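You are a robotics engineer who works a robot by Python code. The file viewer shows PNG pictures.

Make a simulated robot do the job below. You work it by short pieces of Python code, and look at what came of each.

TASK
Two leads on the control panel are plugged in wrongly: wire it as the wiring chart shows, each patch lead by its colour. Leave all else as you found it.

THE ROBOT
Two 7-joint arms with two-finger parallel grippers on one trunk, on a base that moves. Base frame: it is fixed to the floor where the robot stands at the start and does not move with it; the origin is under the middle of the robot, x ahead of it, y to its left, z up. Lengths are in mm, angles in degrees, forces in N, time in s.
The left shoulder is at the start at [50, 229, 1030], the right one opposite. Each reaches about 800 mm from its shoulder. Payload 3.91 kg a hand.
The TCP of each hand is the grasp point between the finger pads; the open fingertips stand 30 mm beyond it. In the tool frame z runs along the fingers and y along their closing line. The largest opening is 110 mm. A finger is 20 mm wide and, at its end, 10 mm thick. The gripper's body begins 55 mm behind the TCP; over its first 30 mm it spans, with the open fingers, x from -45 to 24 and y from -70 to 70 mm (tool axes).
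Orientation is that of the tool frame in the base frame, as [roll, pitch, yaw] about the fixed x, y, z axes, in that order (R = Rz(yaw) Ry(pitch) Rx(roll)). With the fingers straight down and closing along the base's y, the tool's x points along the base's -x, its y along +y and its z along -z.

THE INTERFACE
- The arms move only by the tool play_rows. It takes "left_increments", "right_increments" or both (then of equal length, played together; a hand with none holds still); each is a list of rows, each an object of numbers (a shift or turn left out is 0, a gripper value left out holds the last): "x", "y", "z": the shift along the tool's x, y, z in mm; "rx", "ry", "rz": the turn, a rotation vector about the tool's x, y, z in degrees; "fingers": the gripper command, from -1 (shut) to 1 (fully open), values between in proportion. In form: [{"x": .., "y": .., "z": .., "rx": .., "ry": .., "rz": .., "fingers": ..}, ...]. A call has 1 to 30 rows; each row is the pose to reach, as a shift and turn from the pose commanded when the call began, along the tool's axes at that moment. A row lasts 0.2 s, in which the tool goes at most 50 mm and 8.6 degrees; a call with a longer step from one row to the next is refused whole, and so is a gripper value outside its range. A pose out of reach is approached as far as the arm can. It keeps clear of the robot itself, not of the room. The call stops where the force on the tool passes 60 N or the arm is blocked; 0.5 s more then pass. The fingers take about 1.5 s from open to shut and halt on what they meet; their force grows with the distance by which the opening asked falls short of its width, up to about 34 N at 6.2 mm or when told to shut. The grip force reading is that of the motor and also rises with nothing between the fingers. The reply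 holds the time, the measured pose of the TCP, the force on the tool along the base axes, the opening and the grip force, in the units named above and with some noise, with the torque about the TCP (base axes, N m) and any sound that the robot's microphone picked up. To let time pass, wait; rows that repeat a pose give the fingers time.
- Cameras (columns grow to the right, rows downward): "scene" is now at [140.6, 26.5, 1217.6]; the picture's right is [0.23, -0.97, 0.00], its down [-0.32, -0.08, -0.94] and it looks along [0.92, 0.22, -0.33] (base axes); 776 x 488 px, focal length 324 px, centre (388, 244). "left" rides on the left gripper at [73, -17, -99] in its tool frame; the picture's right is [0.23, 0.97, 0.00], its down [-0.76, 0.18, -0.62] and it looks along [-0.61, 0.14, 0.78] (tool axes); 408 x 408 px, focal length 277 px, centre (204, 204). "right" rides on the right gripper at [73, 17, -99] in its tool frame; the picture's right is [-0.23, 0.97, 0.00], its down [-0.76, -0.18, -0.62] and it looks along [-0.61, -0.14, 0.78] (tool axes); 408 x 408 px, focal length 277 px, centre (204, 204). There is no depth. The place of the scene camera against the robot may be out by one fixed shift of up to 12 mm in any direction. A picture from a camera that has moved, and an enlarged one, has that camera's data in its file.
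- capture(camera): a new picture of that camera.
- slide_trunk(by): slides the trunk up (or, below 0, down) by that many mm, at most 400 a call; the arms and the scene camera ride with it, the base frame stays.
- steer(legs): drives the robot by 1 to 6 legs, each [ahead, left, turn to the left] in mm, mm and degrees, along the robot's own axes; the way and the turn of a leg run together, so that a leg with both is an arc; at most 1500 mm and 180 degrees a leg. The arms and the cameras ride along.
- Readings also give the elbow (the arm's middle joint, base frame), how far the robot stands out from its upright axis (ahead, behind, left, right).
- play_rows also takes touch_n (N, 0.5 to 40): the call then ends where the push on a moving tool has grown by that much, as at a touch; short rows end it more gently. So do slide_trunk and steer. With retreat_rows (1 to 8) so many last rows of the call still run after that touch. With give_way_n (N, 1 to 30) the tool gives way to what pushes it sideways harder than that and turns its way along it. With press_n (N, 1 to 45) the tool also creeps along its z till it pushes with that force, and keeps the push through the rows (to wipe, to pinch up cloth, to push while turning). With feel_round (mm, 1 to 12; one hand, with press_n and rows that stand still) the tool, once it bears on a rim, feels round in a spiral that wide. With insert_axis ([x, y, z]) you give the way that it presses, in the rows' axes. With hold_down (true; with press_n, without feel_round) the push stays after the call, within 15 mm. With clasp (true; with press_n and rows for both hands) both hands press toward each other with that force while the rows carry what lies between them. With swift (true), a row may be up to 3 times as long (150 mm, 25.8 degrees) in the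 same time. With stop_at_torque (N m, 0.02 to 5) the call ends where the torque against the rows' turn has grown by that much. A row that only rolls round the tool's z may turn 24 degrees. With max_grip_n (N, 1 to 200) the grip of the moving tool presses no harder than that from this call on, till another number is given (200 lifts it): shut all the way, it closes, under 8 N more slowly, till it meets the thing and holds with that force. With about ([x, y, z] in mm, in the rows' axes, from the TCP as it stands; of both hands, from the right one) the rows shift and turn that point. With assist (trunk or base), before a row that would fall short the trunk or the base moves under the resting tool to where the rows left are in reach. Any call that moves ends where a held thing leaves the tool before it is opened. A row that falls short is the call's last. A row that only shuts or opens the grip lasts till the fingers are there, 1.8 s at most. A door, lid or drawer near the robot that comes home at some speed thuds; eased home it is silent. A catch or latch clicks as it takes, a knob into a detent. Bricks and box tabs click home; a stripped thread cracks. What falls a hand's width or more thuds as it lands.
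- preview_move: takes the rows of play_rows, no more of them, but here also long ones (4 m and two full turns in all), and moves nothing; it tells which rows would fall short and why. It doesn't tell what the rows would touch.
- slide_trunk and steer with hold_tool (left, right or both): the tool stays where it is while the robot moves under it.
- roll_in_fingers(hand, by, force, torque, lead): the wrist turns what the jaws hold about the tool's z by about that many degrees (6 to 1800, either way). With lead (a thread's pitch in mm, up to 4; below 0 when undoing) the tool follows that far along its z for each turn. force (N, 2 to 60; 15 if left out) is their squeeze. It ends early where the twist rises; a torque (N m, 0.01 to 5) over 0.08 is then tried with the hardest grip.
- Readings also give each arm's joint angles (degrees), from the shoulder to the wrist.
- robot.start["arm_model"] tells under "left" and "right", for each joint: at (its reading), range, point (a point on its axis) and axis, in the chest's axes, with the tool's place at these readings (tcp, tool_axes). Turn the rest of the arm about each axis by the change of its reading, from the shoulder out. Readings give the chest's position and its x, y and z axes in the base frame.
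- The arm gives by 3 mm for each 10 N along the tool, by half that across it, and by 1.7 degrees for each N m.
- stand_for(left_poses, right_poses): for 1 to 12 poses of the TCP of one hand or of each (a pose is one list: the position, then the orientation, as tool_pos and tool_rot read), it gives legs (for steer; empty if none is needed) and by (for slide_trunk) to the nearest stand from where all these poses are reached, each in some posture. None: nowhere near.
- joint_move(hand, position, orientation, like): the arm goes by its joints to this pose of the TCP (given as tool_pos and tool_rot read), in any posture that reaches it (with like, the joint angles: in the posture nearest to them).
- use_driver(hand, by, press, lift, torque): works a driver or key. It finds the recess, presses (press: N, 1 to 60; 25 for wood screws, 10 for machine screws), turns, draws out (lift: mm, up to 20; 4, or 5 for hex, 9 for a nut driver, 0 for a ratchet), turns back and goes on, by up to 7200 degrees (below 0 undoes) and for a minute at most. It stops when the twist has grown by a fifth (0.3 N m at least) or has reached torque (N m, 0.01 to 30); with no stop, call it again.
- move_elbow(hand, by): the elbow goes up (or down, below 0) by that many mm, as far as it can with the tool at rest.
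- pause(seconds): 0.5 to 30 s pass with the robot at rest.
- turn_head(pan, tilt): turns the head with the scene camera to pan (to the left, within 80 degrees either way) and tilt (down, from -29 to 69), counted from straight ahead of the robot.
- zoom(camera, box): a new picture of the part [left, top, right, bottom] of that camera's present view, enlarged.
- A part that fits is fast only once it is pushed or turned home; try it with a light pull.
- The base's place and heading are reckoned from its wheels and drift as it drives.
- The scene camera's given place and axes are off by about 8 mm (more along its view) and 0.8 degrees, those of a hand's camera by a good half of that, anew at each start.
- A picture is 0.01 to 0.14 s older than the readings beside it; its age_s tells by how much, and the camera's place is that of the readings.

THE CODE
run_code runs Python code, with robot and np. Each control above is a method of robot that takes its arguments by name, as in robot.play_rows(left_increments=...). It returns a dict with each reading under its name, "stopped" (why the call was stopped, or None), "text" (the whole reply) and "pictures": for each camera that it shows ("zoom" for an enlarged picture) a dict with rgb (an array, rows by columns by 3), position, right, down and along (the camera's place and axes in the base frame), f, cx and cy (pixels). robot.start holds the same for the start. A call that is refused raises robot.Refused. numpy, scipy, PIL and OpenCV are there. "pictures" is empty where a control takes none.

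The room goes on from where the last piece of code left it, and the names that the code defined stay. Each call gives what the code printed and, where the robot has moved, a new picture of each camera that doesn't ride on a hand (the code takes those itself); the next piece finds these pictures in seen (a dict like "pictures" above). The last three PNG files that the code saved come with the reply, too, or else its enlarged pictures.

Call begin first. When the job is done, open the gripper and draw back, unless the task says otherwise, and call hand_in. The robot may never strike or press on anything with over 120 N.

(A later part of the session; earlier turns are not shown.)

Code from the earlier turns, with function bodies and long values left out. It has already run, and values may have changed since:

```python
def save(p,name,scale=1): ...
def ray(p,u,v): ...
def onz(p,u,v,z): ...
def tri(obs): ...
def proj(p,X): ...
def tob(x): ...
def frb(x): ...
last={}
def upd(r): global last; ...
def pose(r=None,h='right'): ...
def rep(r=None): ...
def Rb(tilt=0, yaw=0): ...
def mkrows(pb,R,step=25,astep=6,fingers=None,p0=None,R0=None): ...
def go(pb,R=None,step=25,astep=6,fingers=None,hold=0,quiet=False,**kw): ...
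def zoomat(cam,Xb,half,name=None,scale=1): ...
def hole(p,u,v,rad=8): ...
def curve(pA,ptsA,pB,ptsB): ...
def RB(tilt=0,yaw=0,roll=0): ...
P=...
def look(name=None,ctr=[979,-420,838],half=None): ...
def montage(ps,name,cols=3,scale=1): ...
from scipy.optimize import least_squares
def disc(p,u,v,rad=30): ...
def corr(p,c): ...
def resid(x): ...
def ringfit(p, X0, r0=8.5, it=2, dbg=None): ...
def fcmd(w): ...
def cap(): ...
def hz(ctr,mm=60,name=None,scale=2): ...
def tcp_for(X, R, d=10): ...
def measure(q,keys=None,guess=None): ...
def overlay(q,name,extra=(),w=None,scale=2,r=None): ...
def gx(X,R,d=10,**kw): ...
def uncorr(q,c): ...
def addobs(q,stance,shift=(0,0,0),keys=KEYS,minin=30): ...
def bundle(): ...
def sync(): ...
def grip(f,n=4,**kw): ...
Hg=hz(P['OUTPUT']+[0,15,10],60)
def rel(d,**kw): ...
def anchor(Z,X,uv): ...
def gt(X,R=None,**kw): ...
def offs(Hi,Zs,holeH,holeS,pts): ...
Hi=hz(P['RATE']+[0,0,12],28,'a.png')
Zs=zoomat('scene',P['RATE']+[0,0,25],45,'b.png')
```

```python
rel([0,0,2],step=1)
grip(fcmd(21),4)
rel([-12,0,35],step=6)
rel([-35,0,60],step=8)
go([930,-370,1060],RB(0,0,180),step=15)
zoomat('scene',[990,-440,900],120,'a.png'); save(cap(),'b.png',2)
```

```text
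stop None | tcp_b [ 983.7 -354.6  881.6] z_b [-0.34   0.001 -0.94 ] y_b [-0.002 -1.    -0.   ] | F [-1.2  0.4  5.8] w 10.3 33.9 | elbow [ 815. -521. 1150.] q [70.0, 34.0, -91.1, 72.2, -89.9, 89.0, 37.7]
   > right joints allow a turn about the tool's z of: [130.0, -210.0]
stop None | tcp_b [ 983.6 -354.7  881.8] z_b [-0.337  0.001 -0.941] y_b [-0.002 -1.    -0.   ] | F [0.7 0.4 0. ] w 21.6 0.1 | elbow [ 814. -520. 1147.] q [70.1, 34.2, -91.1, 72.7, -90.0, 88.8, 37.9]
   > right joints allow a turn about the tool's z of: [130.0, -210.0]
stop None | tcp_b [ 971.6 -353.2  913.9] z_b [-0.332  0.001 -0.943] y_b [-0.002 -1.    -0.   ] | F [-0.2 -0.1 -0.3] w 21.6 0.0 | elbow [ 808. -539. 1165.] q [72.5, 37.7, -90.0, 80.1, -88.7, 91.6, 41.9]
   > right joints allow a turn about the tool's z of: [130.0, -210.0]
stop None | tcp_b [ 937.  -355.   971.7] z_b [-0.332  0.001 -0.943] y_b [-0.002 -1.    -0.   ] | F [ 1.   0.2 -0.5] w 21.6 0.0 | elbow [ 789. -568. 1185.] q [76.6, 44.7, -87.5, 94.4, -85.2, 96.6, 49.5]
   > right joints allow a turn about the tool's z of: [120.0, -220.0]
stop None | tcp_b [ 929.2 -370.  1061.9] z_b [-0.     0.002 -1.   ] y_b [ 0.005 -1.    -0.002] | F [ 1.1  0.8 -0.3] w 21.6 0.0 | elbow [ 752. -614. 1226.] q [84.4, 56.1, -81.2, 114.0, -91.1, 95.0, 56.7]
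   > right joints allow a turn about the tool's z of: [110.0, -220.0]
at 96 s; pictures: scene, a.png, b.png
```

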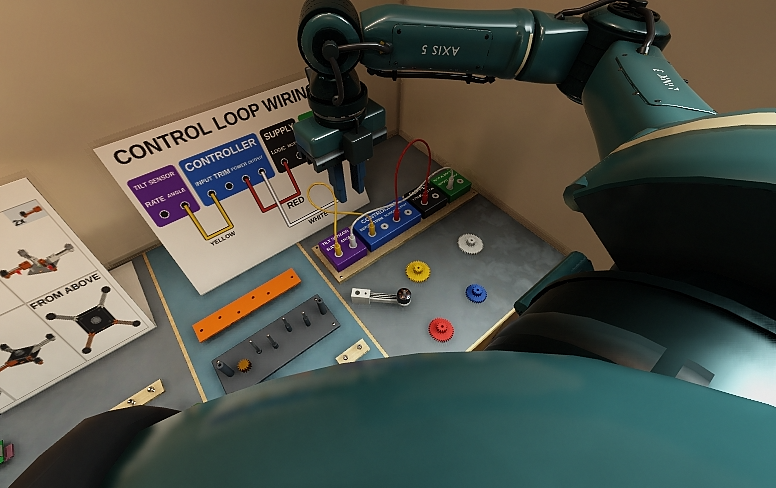

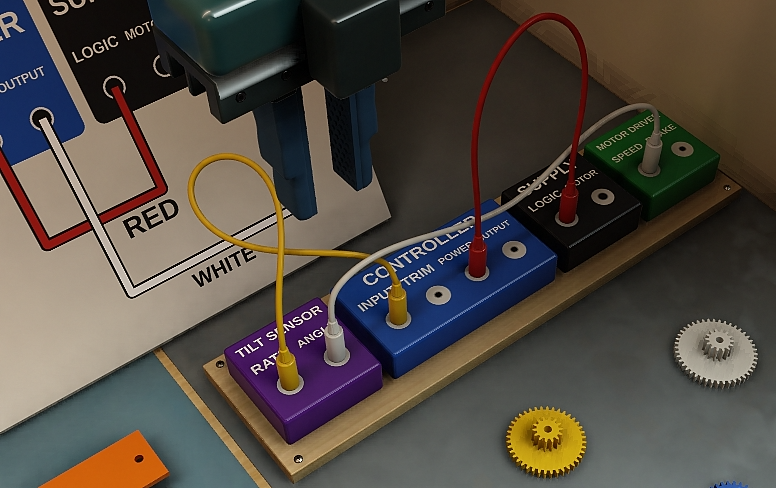

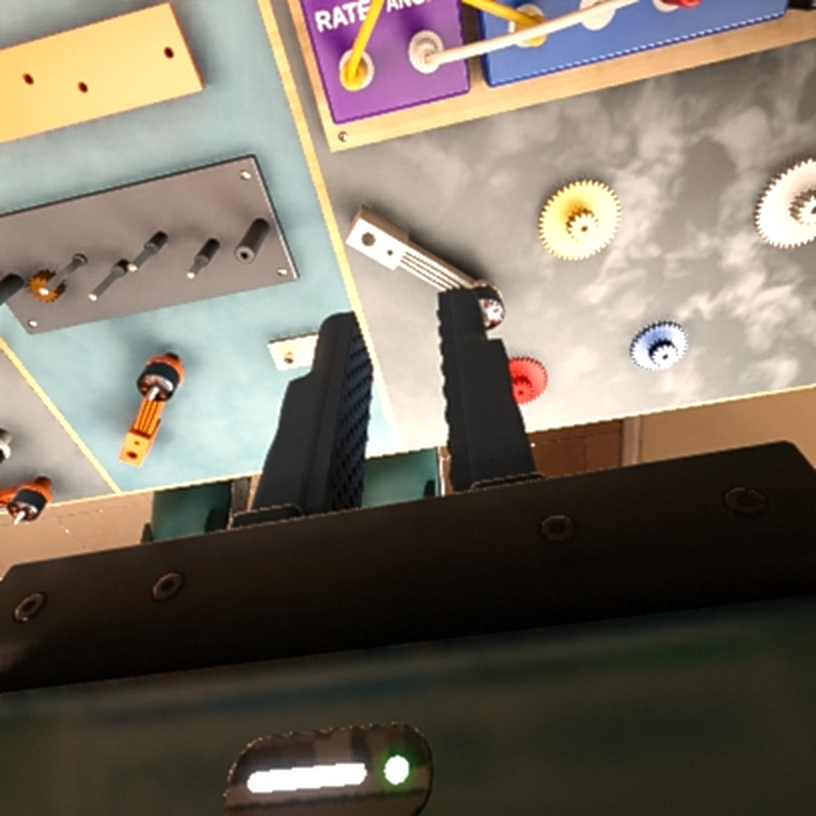

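```python
go([985,-345,1060],RB(0,0,180),step=15,hold=3)
V1=hz([1000,-390,880],95,'a.png')
go([985,-430,1060],RB(0,0,180),step=15,hold=3)
V2=hz([1000,-390,880],95,'b.png')
Z5=zoomat('scene',[1000,-400,890],80,'c.png')
```

```text
stop None | tcp_b [ 984.5 -346.6 1061.1] z_b [-0.002  0.002 -1.   ] y_b [ 0.005 -1.    -0.002] | F [-0.4 -0.4  0.2] w 21.6 0.0 | elbow [ 794. -575. 1224.] q [84.9, 46.0, -81.5, 100.4, -92.5, 95.4, 53.1]
   > right joints allow a turn about the tool's z of: [120.0, -220.0]
stop None | tcp_b [ 985.1 -429.9 1059.6] z_b [-0.002  0.002 -1.   ] y_b [ 0.003 -1.    -0.002] | F [-0.3 -0.6  0.5] w 21.6 0.1 | elbow [ 747. -612. 1232.] q [86.2, 57.0, -83.2, 99.1, -91.3, 93.9, 41.0]
   > right joints allow a turn about the tool's z of: [130.0, -210.0]
at 99 s; pictures: scene, a.png, b.png, c.png
```

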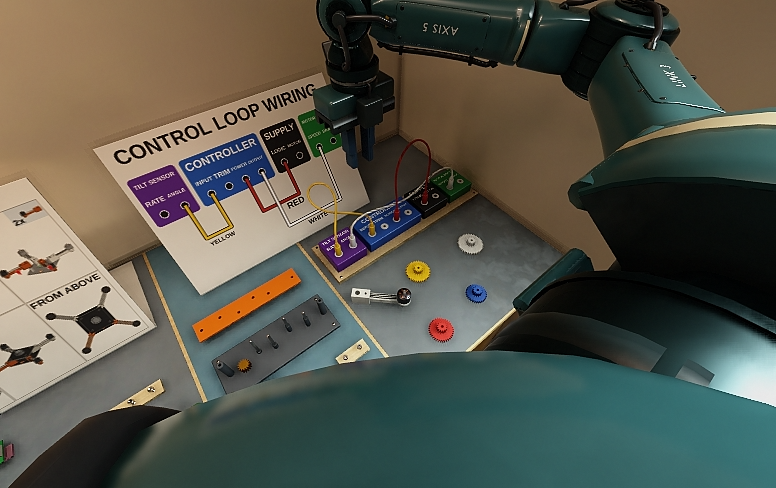

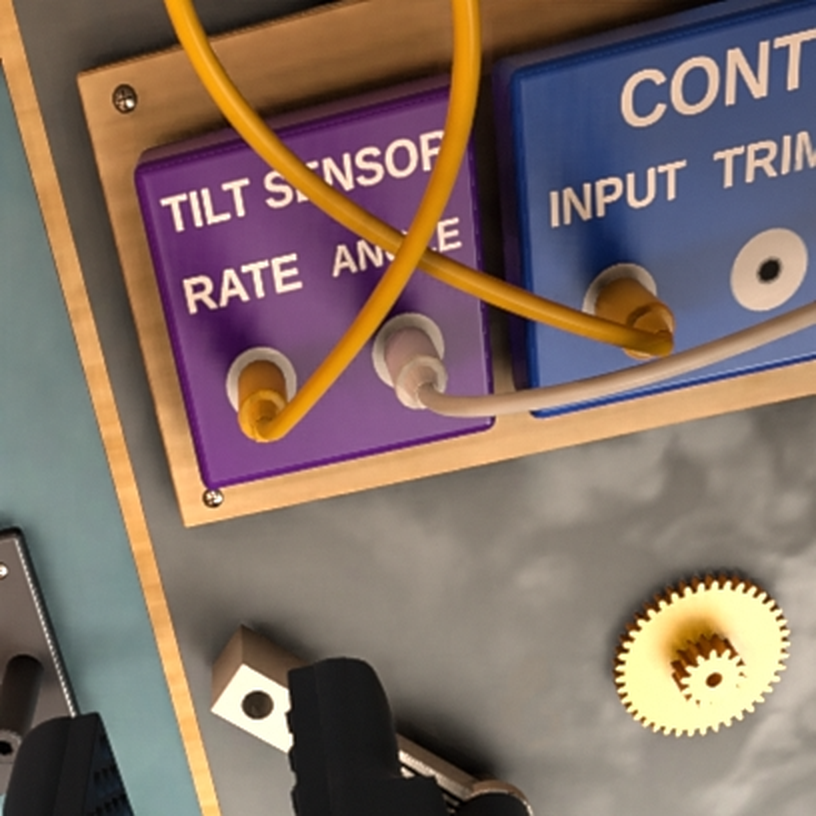

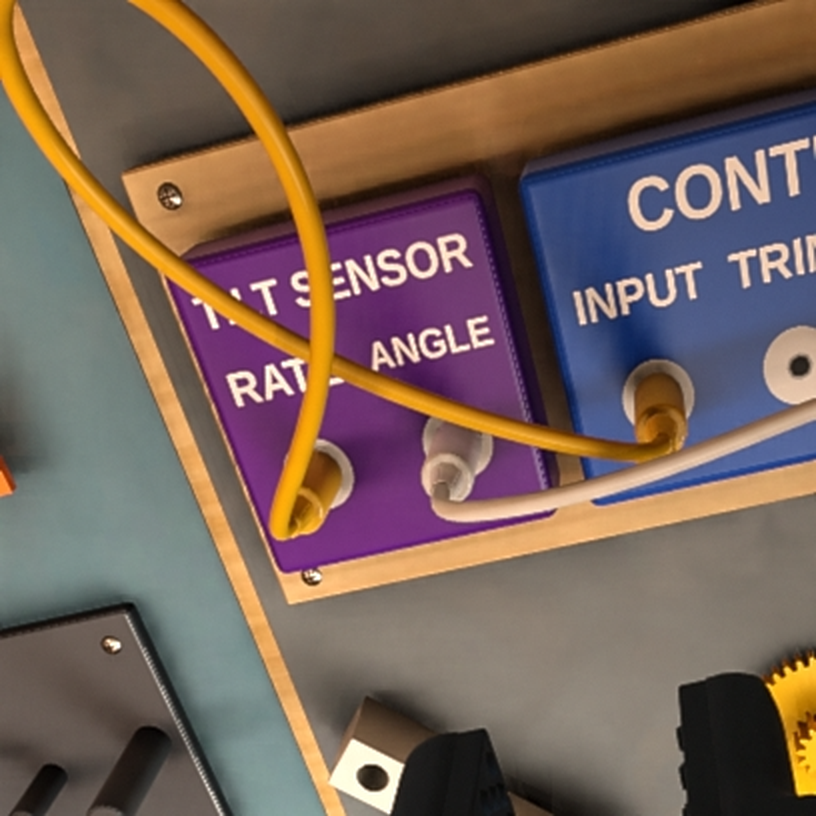

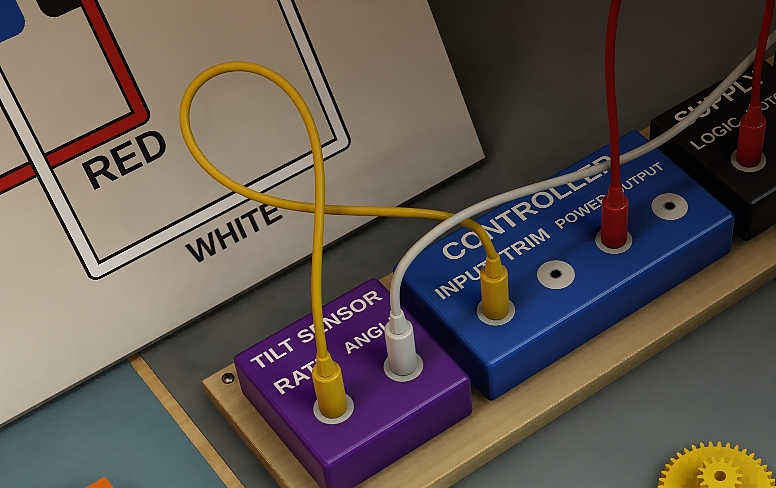

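```python
print('RATE leg\n',curve(V1,np.array([(285,420),(340,360),(385,295),(425,225),(452,150),(466,60)])/2,V2,np.array([(282,530),(295,470),(317,390),(322,300),(305,200),(260,110),(200,35),(145,0)])/2))
print('INPUT leg\n',curve(V1,np.array([(640,343),(560,317),(470,280),(380,233),(300,175),(230,105),(185,20)])/2,V2,np.array([(660,450),(600,448),(500,427),(400,392),(300,345),(200,287),(110,215),(45,135),(8,50)])/2))
Zq=anchor(Z5,P['ANGLE'],(403,368))
print('white\n',curve(V2,np.array([(450,510),(500,510),(560,500),(620,480),(700,450),(800,410)])/2,Zq,np.array([(396,300),(397,280),(410,255),(440,230),(480,208),(530,190),(600,168),(680,127)])))
```

```text
RATE leg
 [[ 983. -360.  902.]
 [ 997. -372.  922.]
 [1008. -381.  931.]
 [1019. -389.  939.]
 [1029. -393.  943.]
 [1040. -396.  946.]]
INPUT leg
 [[ 981. -431.  898.]
 [ 993. -413.  912.]
 [1004. -397.  916.]
 [1015. -383.  916.]
 [1027. -371.  919.]
 [1040. -361.  922.]
 [1053. -357.  928.]]
white
 [[ 976. -393.  896.]
 [ 977. -405.  905.]
 [ 977. -418.  908.]
 [ 978. -430.  907.]
 [ 978. -447.  903.]
 [ 980. -468.  896.]]
at 99 s; pictures: none, as the robot has not moved
```

```python
RF_=RB(20,0,0)
go([925,-389,1050],RB(0,0,180),step=15)
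go([920,-389,1050],RB(5,0,90),astep=8)
go([915,-389,1040],RB(15,0,0),astep=8); print(last['stands out'])
sync()
gx(P['ANGLE']+[-42,0,90],RF_,step=12); print(last['stands out'])
gx(P['ANGLE']+[-18,0,36],RF_,step=6,touch_n=5,hold=3)
Hi=hz(P['ANGLE']+[0,0,15],60); m=measure(Hi,['RATE','ANGLE','INPUT'])
overlay(Hi,'a.png',[P['ANGLE'],P['ANGLE']+[0,0,16]]); zoomat('scene',[975,-390,880],80,'b.png');
```

```text
stop None | tcp_b [ 924.2 -389.7 1051.6] z_b [-0.002  0.002 -1.   ] y_b [ 0.003 -1.    -0.002] | F [-0.1 -0.4 -0.8] w 21.6 0.1 | elbow [ 737. -619. 1227.] q [84.2, 59.7, -83.1, 115.0, -91.7, 93.0, 54.1]
   > right joints allow a turn about the tool's z of: [110.0, -220.0]
stop None | tcp_b [ 920.  -390.1 1051.1] z_b [ 0.087  0.004 -0.996] y_b [0.996 0.007 0.087] | F [-0.4  0.2 -0.1] w 21.6 0.0 | elbow [ 722. -628. 1230.] q [84.2, 62.5, -83.7, 119.9, -95.8, 89.4, -33.9]
   > right joints allow a turn about the tool's z of: [200.0, -130.0]
stop None | tcp_b [ 913.9 -390.1 1040. ] z_b [ 0.257  0.005 -0.966] y_b [-0.006  1.     0.003] | F [ 0.5  0.2 -0.2] w 21.6 0.1 | elbow [ 700. -643. 1230.] q [87.6, 67.2, -89.7, 128.1, -104.8, 81.6, -119.0]
   > right joints allow a turn about the tool's z of: [290.0, -50.0]
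[429.0, 295.0, 504.0, 567.0]
stop None | tcp_b [ 925.7 -388.   951.3] z_b [ 0.342 -0.002 -0.94 ] y_b [ 0.002  1.    -0.002] | F [ 0.1 -0.4 -0.1] w 21.6 0.1 | elbow [ 706. -637. 1196.] q [75.5, 65.0, -95.8, 125.1, -124.9, 69.5, -113.2]
   > right joints allow a turn about the tool's z of: [340.0, -60.0]
[435.0, 295.0, 504.0, 564.0]
stop None | tcp_b [ 951.  -389.6  895.4] z_b [ 0.342 -0.002 -0.94 ] y_b [ 0.002  1.    -0.002] | F [-0.4  0.1  0.3] w 21.6 0.0 | elbow [ 724. -624. 1171.] q [69.9, 59.8, -97.7, 115.4, -129.9, 63.0, -113.6]
   > right joints allow a turn about the tool's z of: [330.0, -80.0]
RATE [ 973.  -354.2  841.4] d [-2.5 -1.1  0. ] 8.56 54
ANGLE [ 972.4 -389.9  841.4] d [-2.5 -0.9  0. ] 8.56 54
INPUT [ 971.6 -439.4  841.4] d [-2.5 -0.5  0. ] 8.55 54
at 112 s; pictures: scene, a.png, b.png
```

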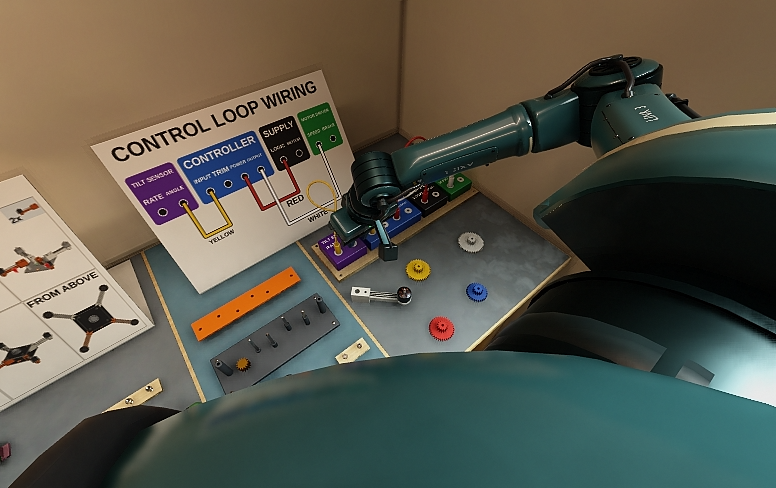

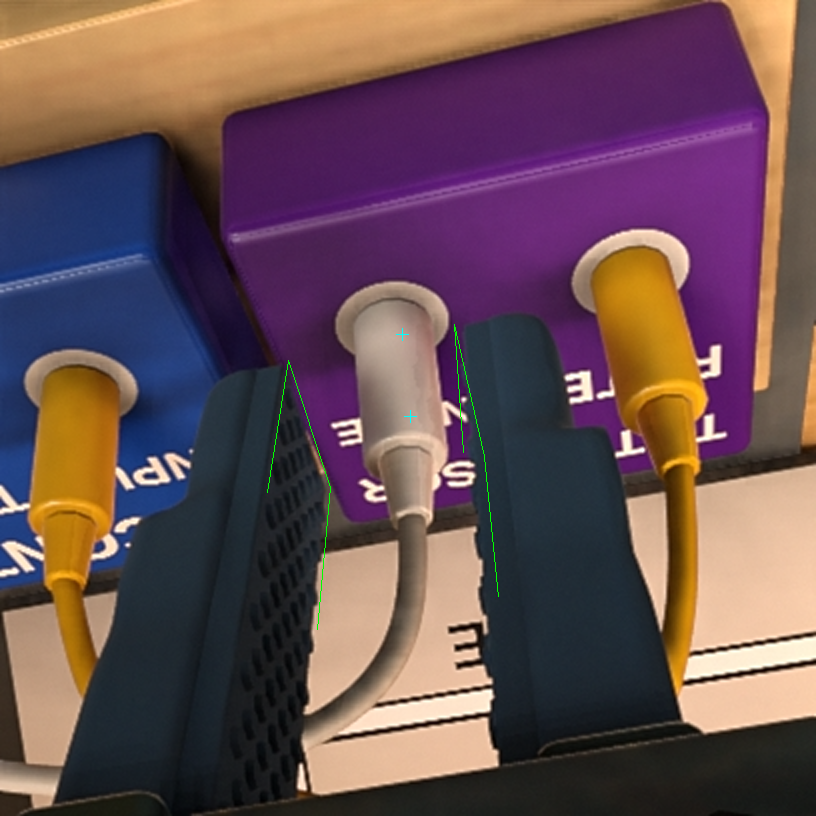

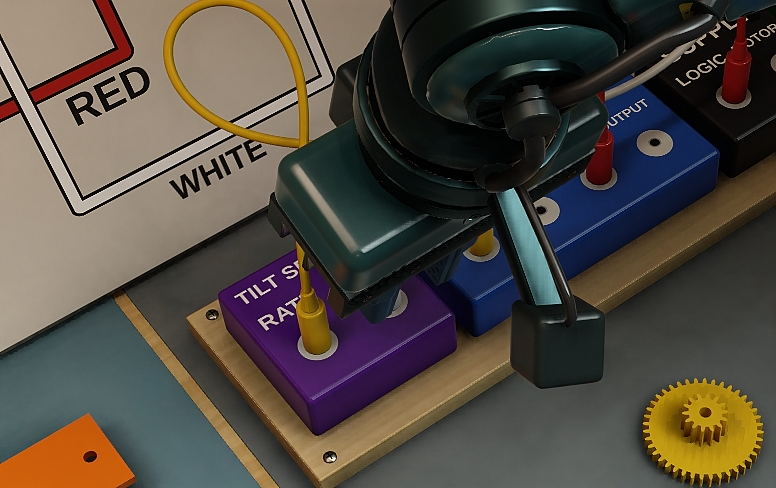

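```python
def Rc(q): return np.stack([q['right'],q['down'],q['along']],1)
def locate(q,keys,target,minin=30):
    # position of target socket (bench coords in this picture's frame), scale taken from the ring spacing
    ms={}
    for k in keys:
        uv=proj(q,frb(P[k]))
        if 12<uv[0]<396 and 12<uv[1]<396:
            f=ringfit(q,P[k],it=4)
            if f and f[2]>=minin and abs(f[1]-8.55)<0.3: ms[k]=f[0]
    ks=list(ms); uvs={k:proj(q,frb(ms[k])) for k in ks}
    def res(t): return np.concatenate([(proj(q,frb(P[k]+t[:3]+[t[3]*(P[k][1]-P[target][1])/100,0,0]))-uvs[k])*np.linalg.norm(frb(P[k])-q['position'])/q['f']/0.12 for k in ks]+[[t[2]/1.0,t[3]/0.5]])
    t=least_squares(res,np.zeros(4)).x
    print('rings',ks,'shift',t.round(1))
    return P[target]+t[:3]
Xg=locate(Hg,['TRIM','POWER'],'OUTPUT'); REF=Rc(Hg).T@(frb(Xg)-Hg['position']); print(REF)
def need(q,keys,target,ref=None):
    ref=REF if ref is None else ref
    X=locate(q,keys,target); d=tob(frb(X)-q['position']-Rc(q)@ref); print('need',d.round(1)); return d
d=need(Hi,['RATE','ANGLE','INPUT'],'ANGLE')
rel(d*0.72,step=4,touch_n=5,hold=3)
Hi=hz(P['ANGLE']+[0,0,15],62); d=need(Hi,['RATE','ANGLE','INPUT'],'ANGLE'); save(Hi,'a.png',2)
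```

```text
rings ['TRIM', 'POWER'] shift [-0.6 -0.2 -0.2 -0.2]
[ -2.20516691 -29.72261561 157.78044415]
rings ['RATE', 'ANGLE', 'INPUT'] shift [-1.6 -1.  -1.  -0. ]
need [ 17.1  -1.1 -21. ]
stop None | tcp_b [ 963.8 -388.9  882.7] z_b [ 0.342 -0.002 -0.94 ] y_b [ 0.002  1.    -0.002] | F [-0.3 -0.8 -0.2] w 21.6 0.1 | elbow [ 732. -616. 1170.] q [70.7, 57.7, -100.0, 111.4, -129.6, 60.4, -114.1]
   > right joints allow a turn about the tool's z of: [330.0, -80.0]
rings ['RATE', 'ANGLE', 'INPUT'] shift [-0.8 -2.3 -0.1  0. ]
need [ 4.5 -0.2 -6.9]
at 113 s; pictures: scene, a.png
```

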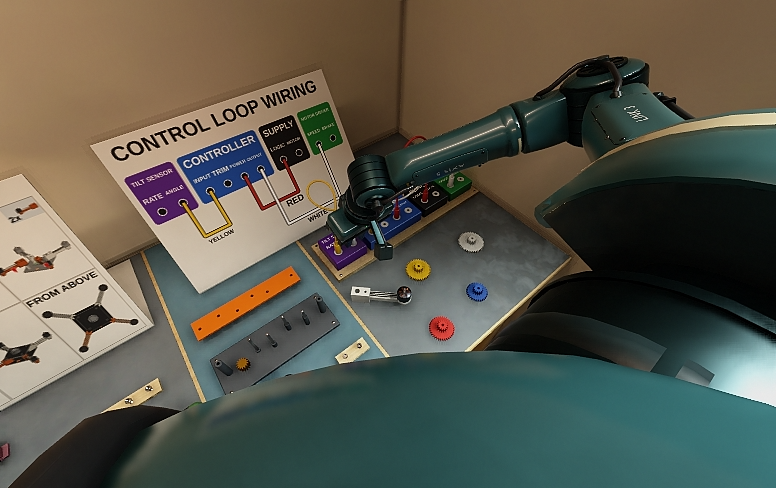

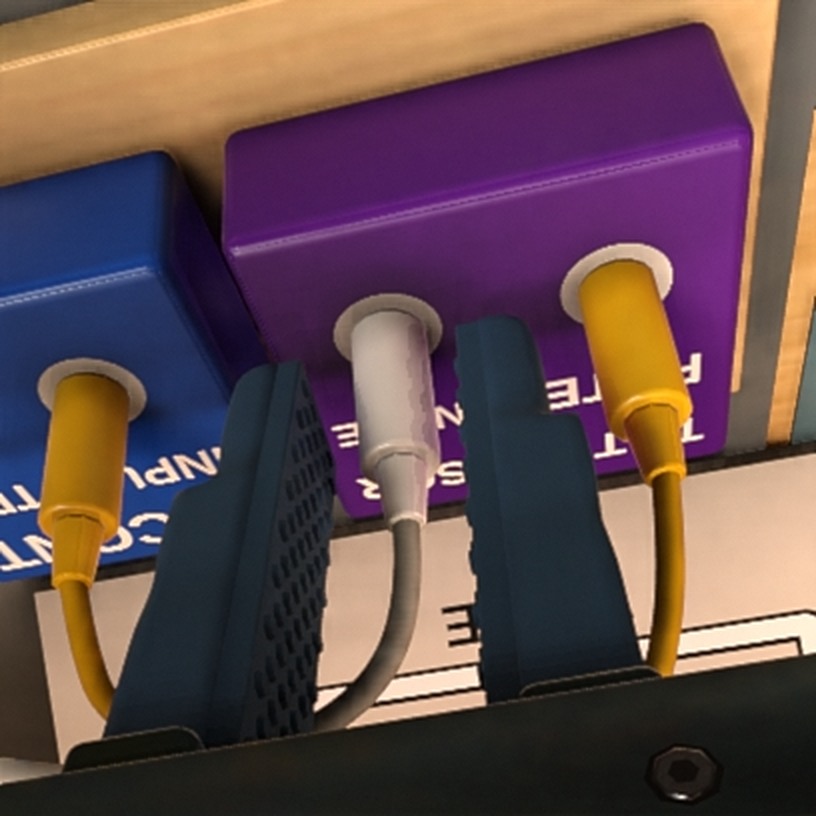

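```python
rel(d,step=2,touch_n=4,hold=3)
Hi=hz(P['ANGLE']+[0,0,15],62); d=need(Hi,['RATE','ANGLE','INPUT'],'ANGLE')
if np.abs(d).max()<1.6 and not last['stopped']:
    grip(-1,5); upd(robot.pause(seconds=1.5)); rep()
    Hg2=hz(P['ANGLE']+[0,0,15],62,'a.png')
    if abs(last['right_grip_width']-10.4)<1:
        rel([0,0,29],step=1.5,hold=3)
        Hj=hz(P['ANGLE']+[0,0,22],62); need(Hj,['RATE','ANGLE','INPUT'],'ANGLE')
        Hk=hz(P['ANGLE']+[0,0,28],30,'b.png'); Zs=zoomat('scene',P['ANGLE']+[0,0,25],60,'c.png')
else: save(Hi,'a.png',2)
```

```text
stop None | tcp_b [ 967.7 -389.3  874.9] z_b [ 0.342 -0.002 -0.94 ] y_b [ 0.002  1.    -0.002] | F [-0.  -0.4  0.9] w 21.6 0.1 | elbow [ 733. -613. 1167.] q [70.0, 56.8, -100.1, 109.5, -129.9, 59.4, -114.4]
   > right joints allow a turn about the tool's z of: [330.0, -80.0]
rings ['RATE', 'ANGLE', 'INPUT'] shift [-0.5 -1.2 -0.3 -0.1]
need [-0.   0.   0.7]
stop None | tcp_b [ 967.8 -389.1  875. ] z_b [ 0.342 -0.001 -0.94 ] y_b [0.002 1.    0.   ] | F [ 0.1 -0.   0.3] w 10.2 34.1 | elbow [ 733. -613. 1167.] q [70.1, 56.8, -100.1, 109.5, -129.9, 59.4, -114.4]
   > right joints allow a turn about the tool's z of: [330.0, -80.0]
stop None | tcp_b [ 967.8 -389.1  875. ] z_b [ 0.342 -0.001 -0.94 ] y_b [0.002 1.    0.   ] | F [0.1 0.4 0.2] w 10.2 34.3 | elbow [ 733. -613. 1167.] q [70.1, 56.8, -100.1, 109.6, -129.9, 59.4, -114.4]
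stop None | tcp_b [ 967.9 -390.   903.6] z_b [ 0.342 -0.001 -0.94 ] y_b [0.002 1.    0.   ] | F [-0.1 -0.5 -0.1] w 10.2 34.1 | elbow [ 733. -617. 1178.] q [72.9, 58.4, -98.5, 112.6, -126.7, 62.7, -115.6]
   > right joints allow a turn about the tool's z of: [340.0, -60.0]
   > heard: pop
rings ['RATE', 'ANGLE', 'INPUT'] shift [-1.3 -0.9 -0.1 -0.1]
need [  0.   -0.3 -28.3]
at 123 s; pictures: scene, a.png, b.png, c.png
```

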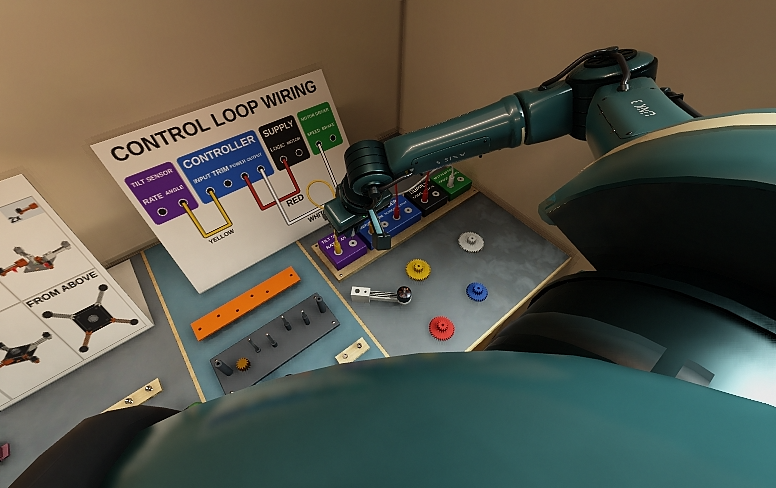

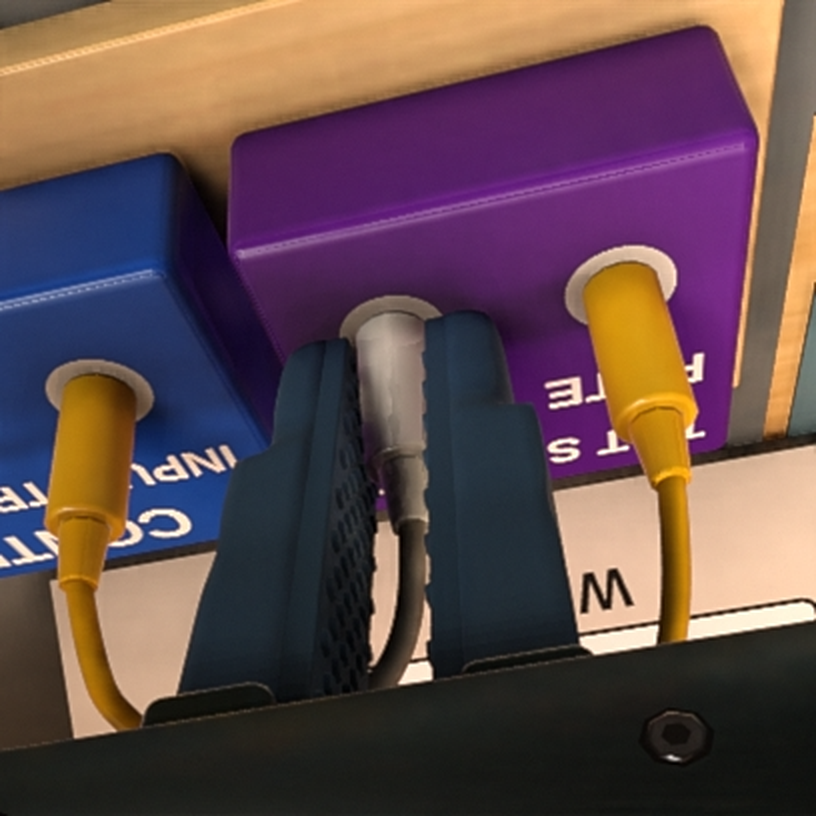

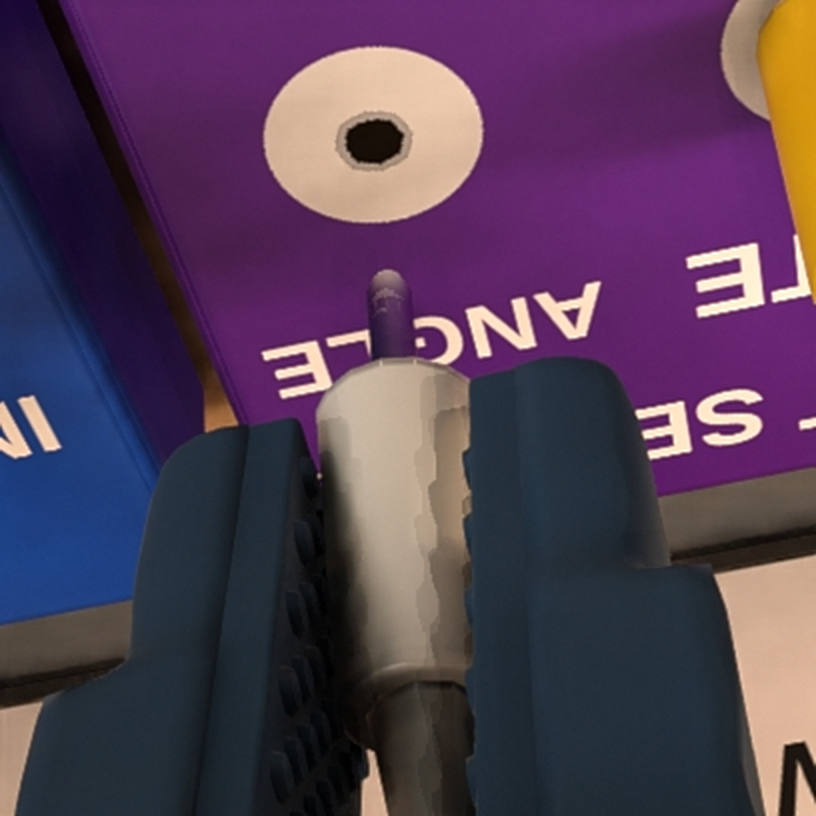

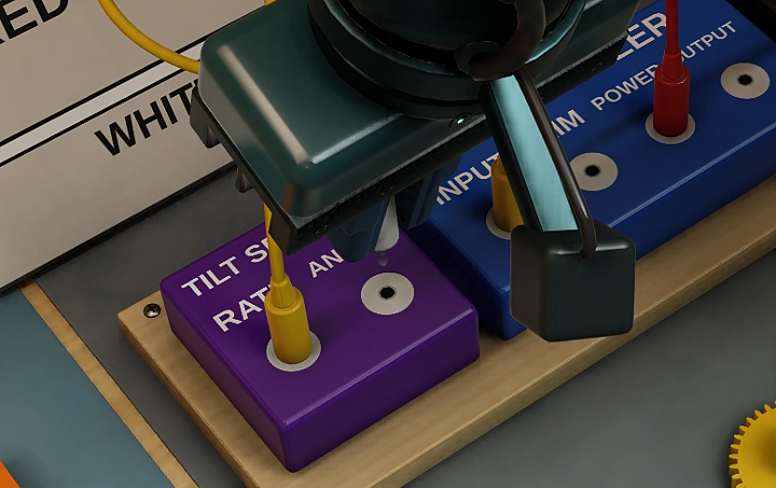

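```python
TIP=np.array([11.0,-0.5,49.4]); sync()
gt([962,-405,888],step=6)
gt([962,-438,915],step=6); print(last['stands out'])
gt([978,-462,935],step=6); print(last['stands out'])
gt([1020,-478,938],step=6); print(last['stands out'])
zoomat('scene',[1000,-500,930],130,'a.png'); save(cap(),'b.png',2)
```

```text
stop None | tcp_b [ 955.6 -405.3  938.6] z_b [ 0.342 -0.001 -0.94 ] y_b [0.002 1.    0.   ] | F [-0.7  0.7  0.5] w 10.2 33.5 | elbow [ 712. -633. 1197.] q [76.0, 63.8, -96.8, 117.9, -122.9, 65.6, -118.2]
   > right joints allow a turn about the tool's z of: [300.0, -60.0]
stop None | tcp_b [ 954.7 -437.9  964.9] z_b [ 0.342 -0.001 -0.94 ] y_b [0.002 1.    0.   ] | F [ 0.  -0.8 -0.6] w 10.2 33.8 | elbow [ 685. -647. 1212.] q [78.7, 69.6, -94.7, 118.5, -117.5, 66.1, -125.4]
   > right joints allow a turn about the tool's z of: [300.0, -50.0]
[464.0, 295.0, 504.0, 576.0]
stop None | tcp_b [ 971.8 -462.8  985.6] z_b [ 0.34  0.   -0.94] y_b [-0.  1.  0.] | F [-0.5  0.6  0. ] w 10.2 34.1 | elbow [ 679. -651. 1215.] q [80.9, 71.2, -92.7, 114.7, -112.3, 66.9, -132.3]
   > right joints allow a turn about the tool's z of: [310.0, -40.0]
[480.0, 295.0, 504.0, 579.0]
stop None | tcp_b [1013.  -476.3  988.7] z_b [ 0.342 -0.    -0.94 ] y_b [-0.  1. -0.] | F [0.5 0.5 0.4] w 10.2 33.8 | elbow [ 701. -638. 1215.] q [81.2, 66.7, -91.4, 104.2, -108.8, 66.2, -139.0]
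   > right joints allow a turn about the tool's z of: [310.0, -30.0]
[523.0, 295.0, 504.0, 568.0]
at 130 s; pictures: scene, a.png, b.png
```

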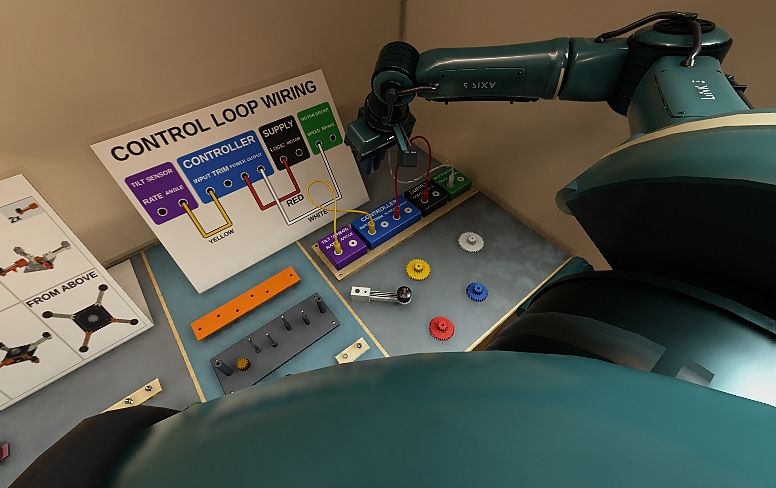

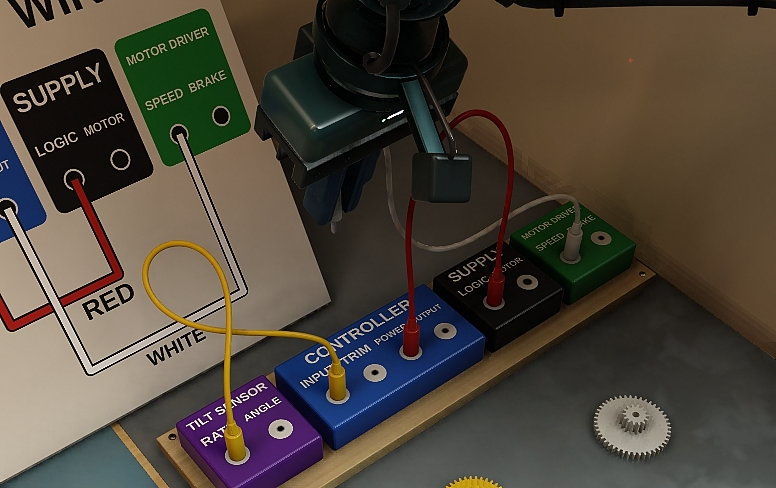

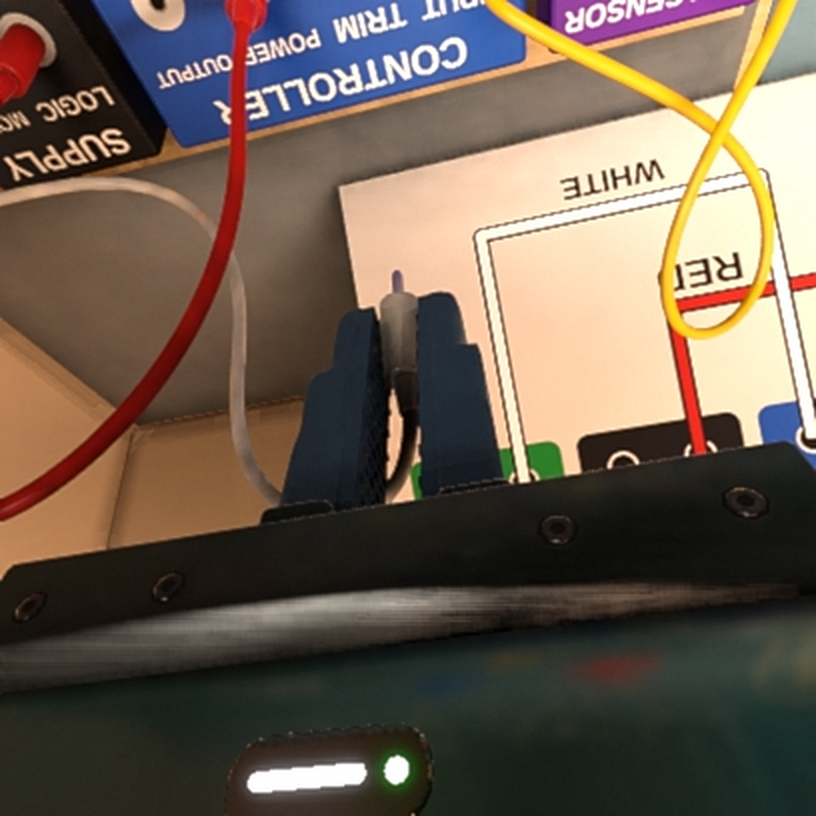

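```python
for yaw in range(-20,-181,-20):
    r=gt([1022,-480,940],Rb(20,yaw),astep=7,step=10,quiet=True)
    if r['stopped']: break
rep(); print(last['stands out'])
zoomat('scene',[1000,-530,930],120,'a.png'); save(cap(),'b.png',2)
```

```text
stop None | tcp_b [1028.8 -481.2  991.2] z_b [-0.345 -0.001 -0.938] y_b [-0.001 -1.     0.002] | F [-0.5 -0.2  0.3] w 10.2 34.3 | elbow [ 800. -555. 1184.] q [76.2, 41.2, -77.4, 60.7, -94.4, 107.0, 18.8]
   > right joints allow a turn about the tool's z of: [150.0, -190.0]
[649.0, 295.0, 505.0, 483.0]
at 139 s; pictures: scene, a.png, b.png
```

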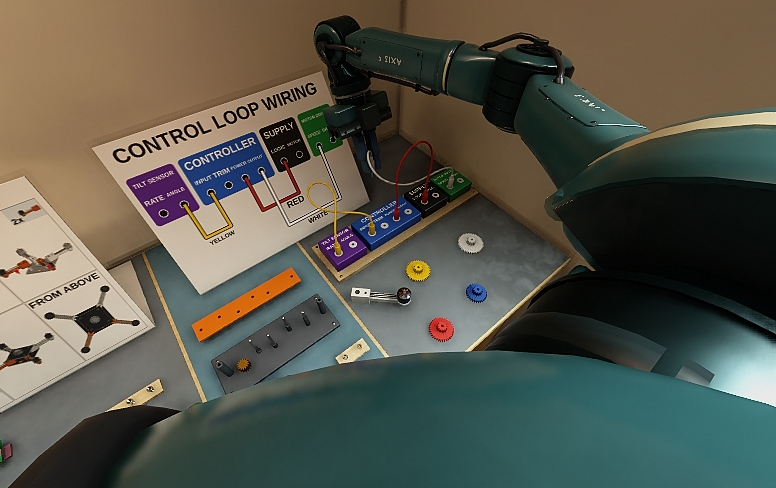

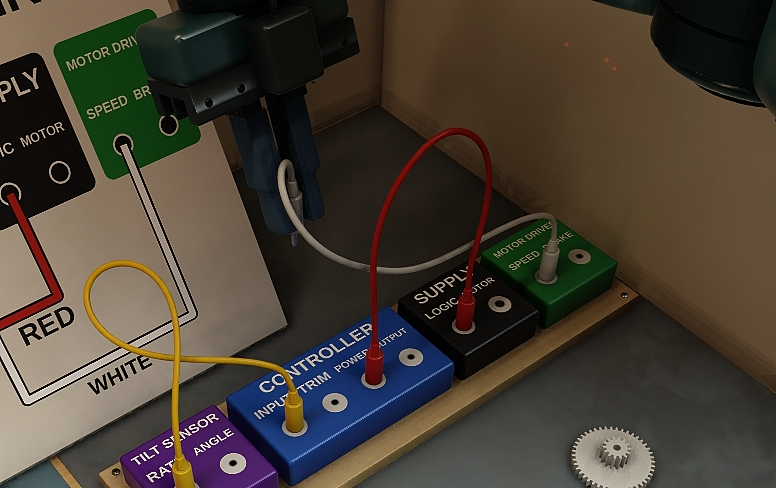

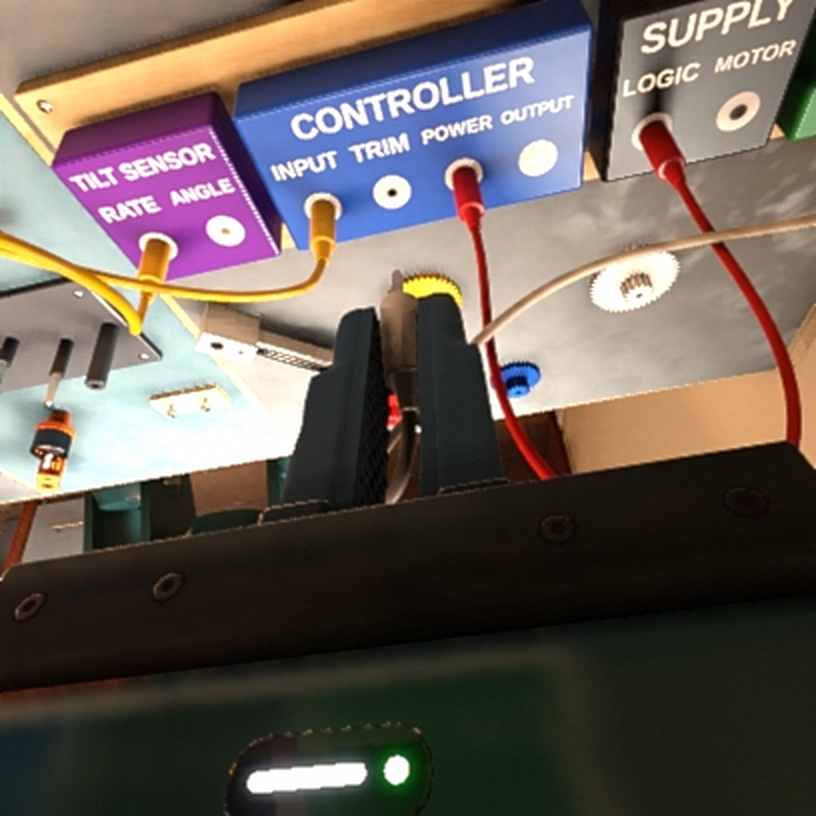

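```python
gt([1022,-540,930],step=6)
zoomat('scene',[1000,-560,900],100,'a.png')
gt([1003,-540,895],step=5)
zoomat('scene',[1000,-560,900],100,'b.png'); save(cap(),'c.png',2)
```

```text
stop None | tcp_b [1028.3 -540.8  980.6] z_b [-0.344 -0.003 -0.939] y_b [ 0.001 -1.     0.003] | F [ 0.1  0.5 -0.1] w 10.2 34.4 | elbow [ 795. -564. 1186.] q [76.1, 43.5, -78.3, 53.1, -96.4, 105.5, 8.5]
   > right joints allow a turn about the tool's z of: [160.0, -180.0]
stop None | tcp_b [1010.3 -541.5  946.4] z_b [-0.344 -0.003 -0.939] y_b [ 0.001 -1.     0.003] | F [ 0.1 -0.4 -0.4] w 10.2 33.5 | elbow [ 781. -576. 1169.] q [71.5, 46.4, -78.5, 58.2, -96.1, 101.5, 10.7]
   > right joints allow a turn about the tool's z of: [160.0, -180.0]
at 144 s; pictures: scene, a.png, b.png, c.png
```

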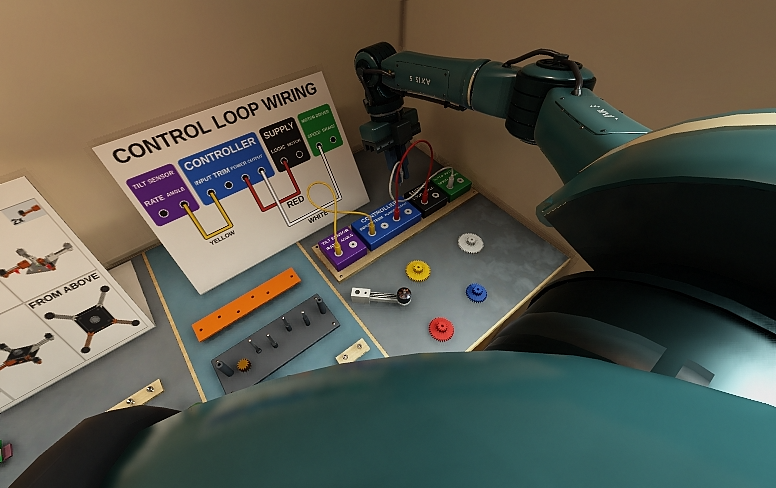

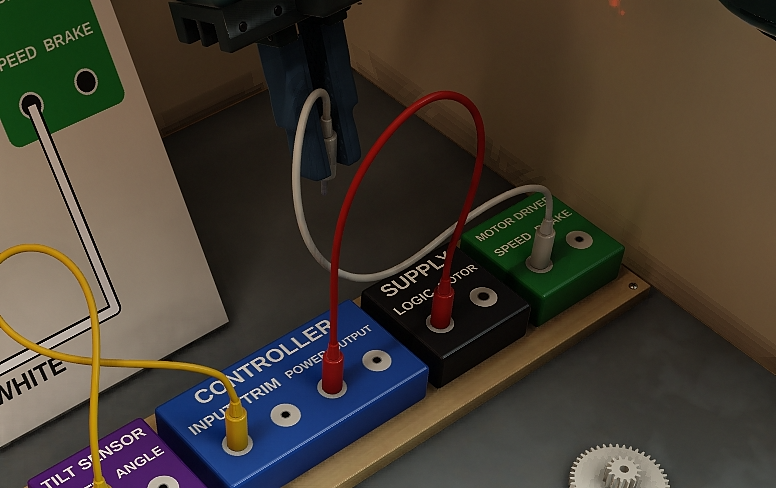

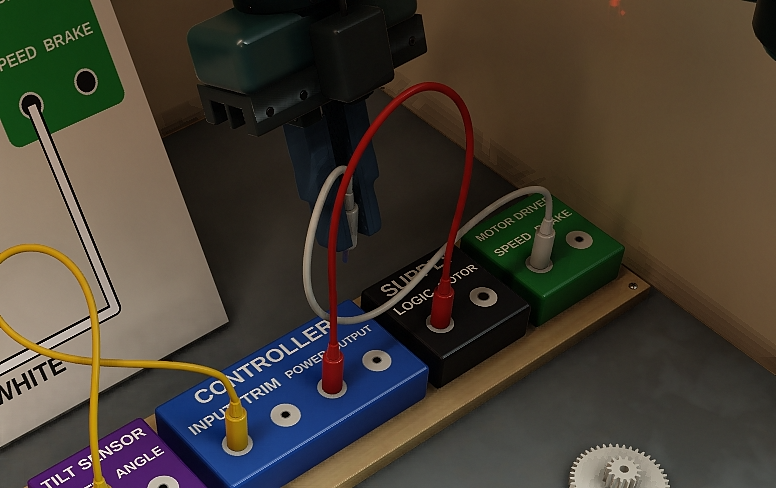

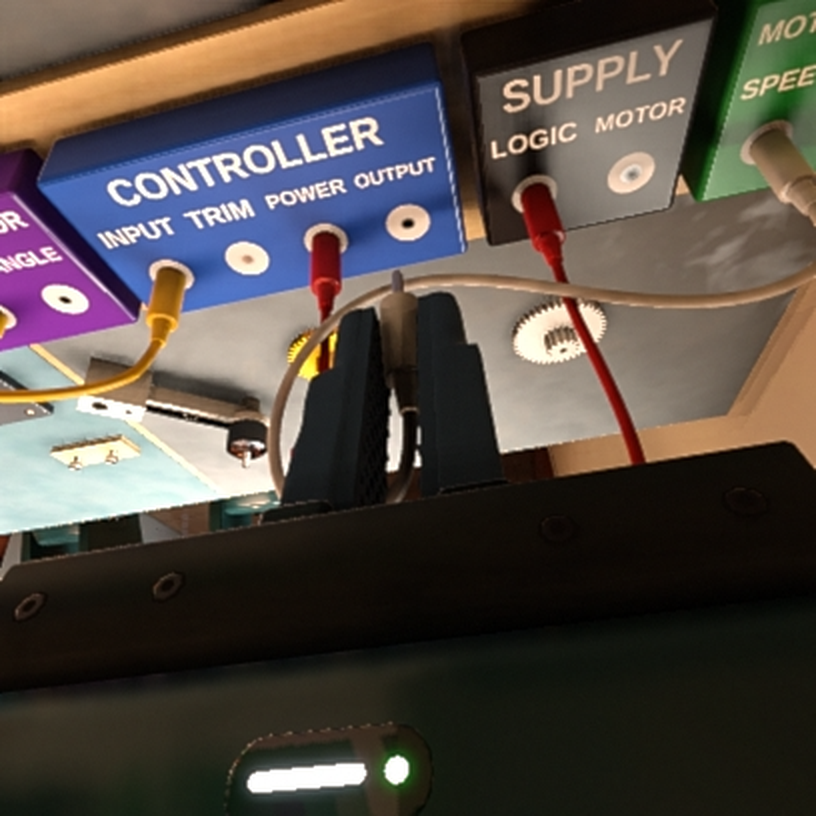

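```python
gt([1010,-542,875],step=4)
gt([1004,-542,853],step=4,touch_n=4,hold=2)
zoomat('scene',[990,-550,890],75,'a.png'); hz([985,-541,860],75,'b.png');
```

```text
stop None | tcp_b [1015.7 -543.4  925. ] z_b [-0.344 -0.003 -0.939] y_b [ 0.001 -1.     0.003] | F [-0.3 -0.8 -0.1] w 10.2 34.2 | elbow [ 788. -565. 1160.] q [70.5, 43.7, -79.0, 52.8, -96.9, 99.3, 8.0]
   > right joints allow a turn about the tool's z of: [160.0, -180.0]
stop None | tcp_b [1009.4 -542.4  903.8] z_b [-0.344 -0.003 -0.939] y_b [ 0.001 -1.     0.003] | F [ 0.4 -0.1 -0.2] w 10.2 34.0 | elbow [ 783. -562. 1152.] q [68.1, 43.6, -79.3, 52.8, -97.1, 96.8, 7.9]
   > right joints allow a turn about the tool's z of: [160.0, -180.0]
at 147 s; pictures: scene, a.png, b.png
```

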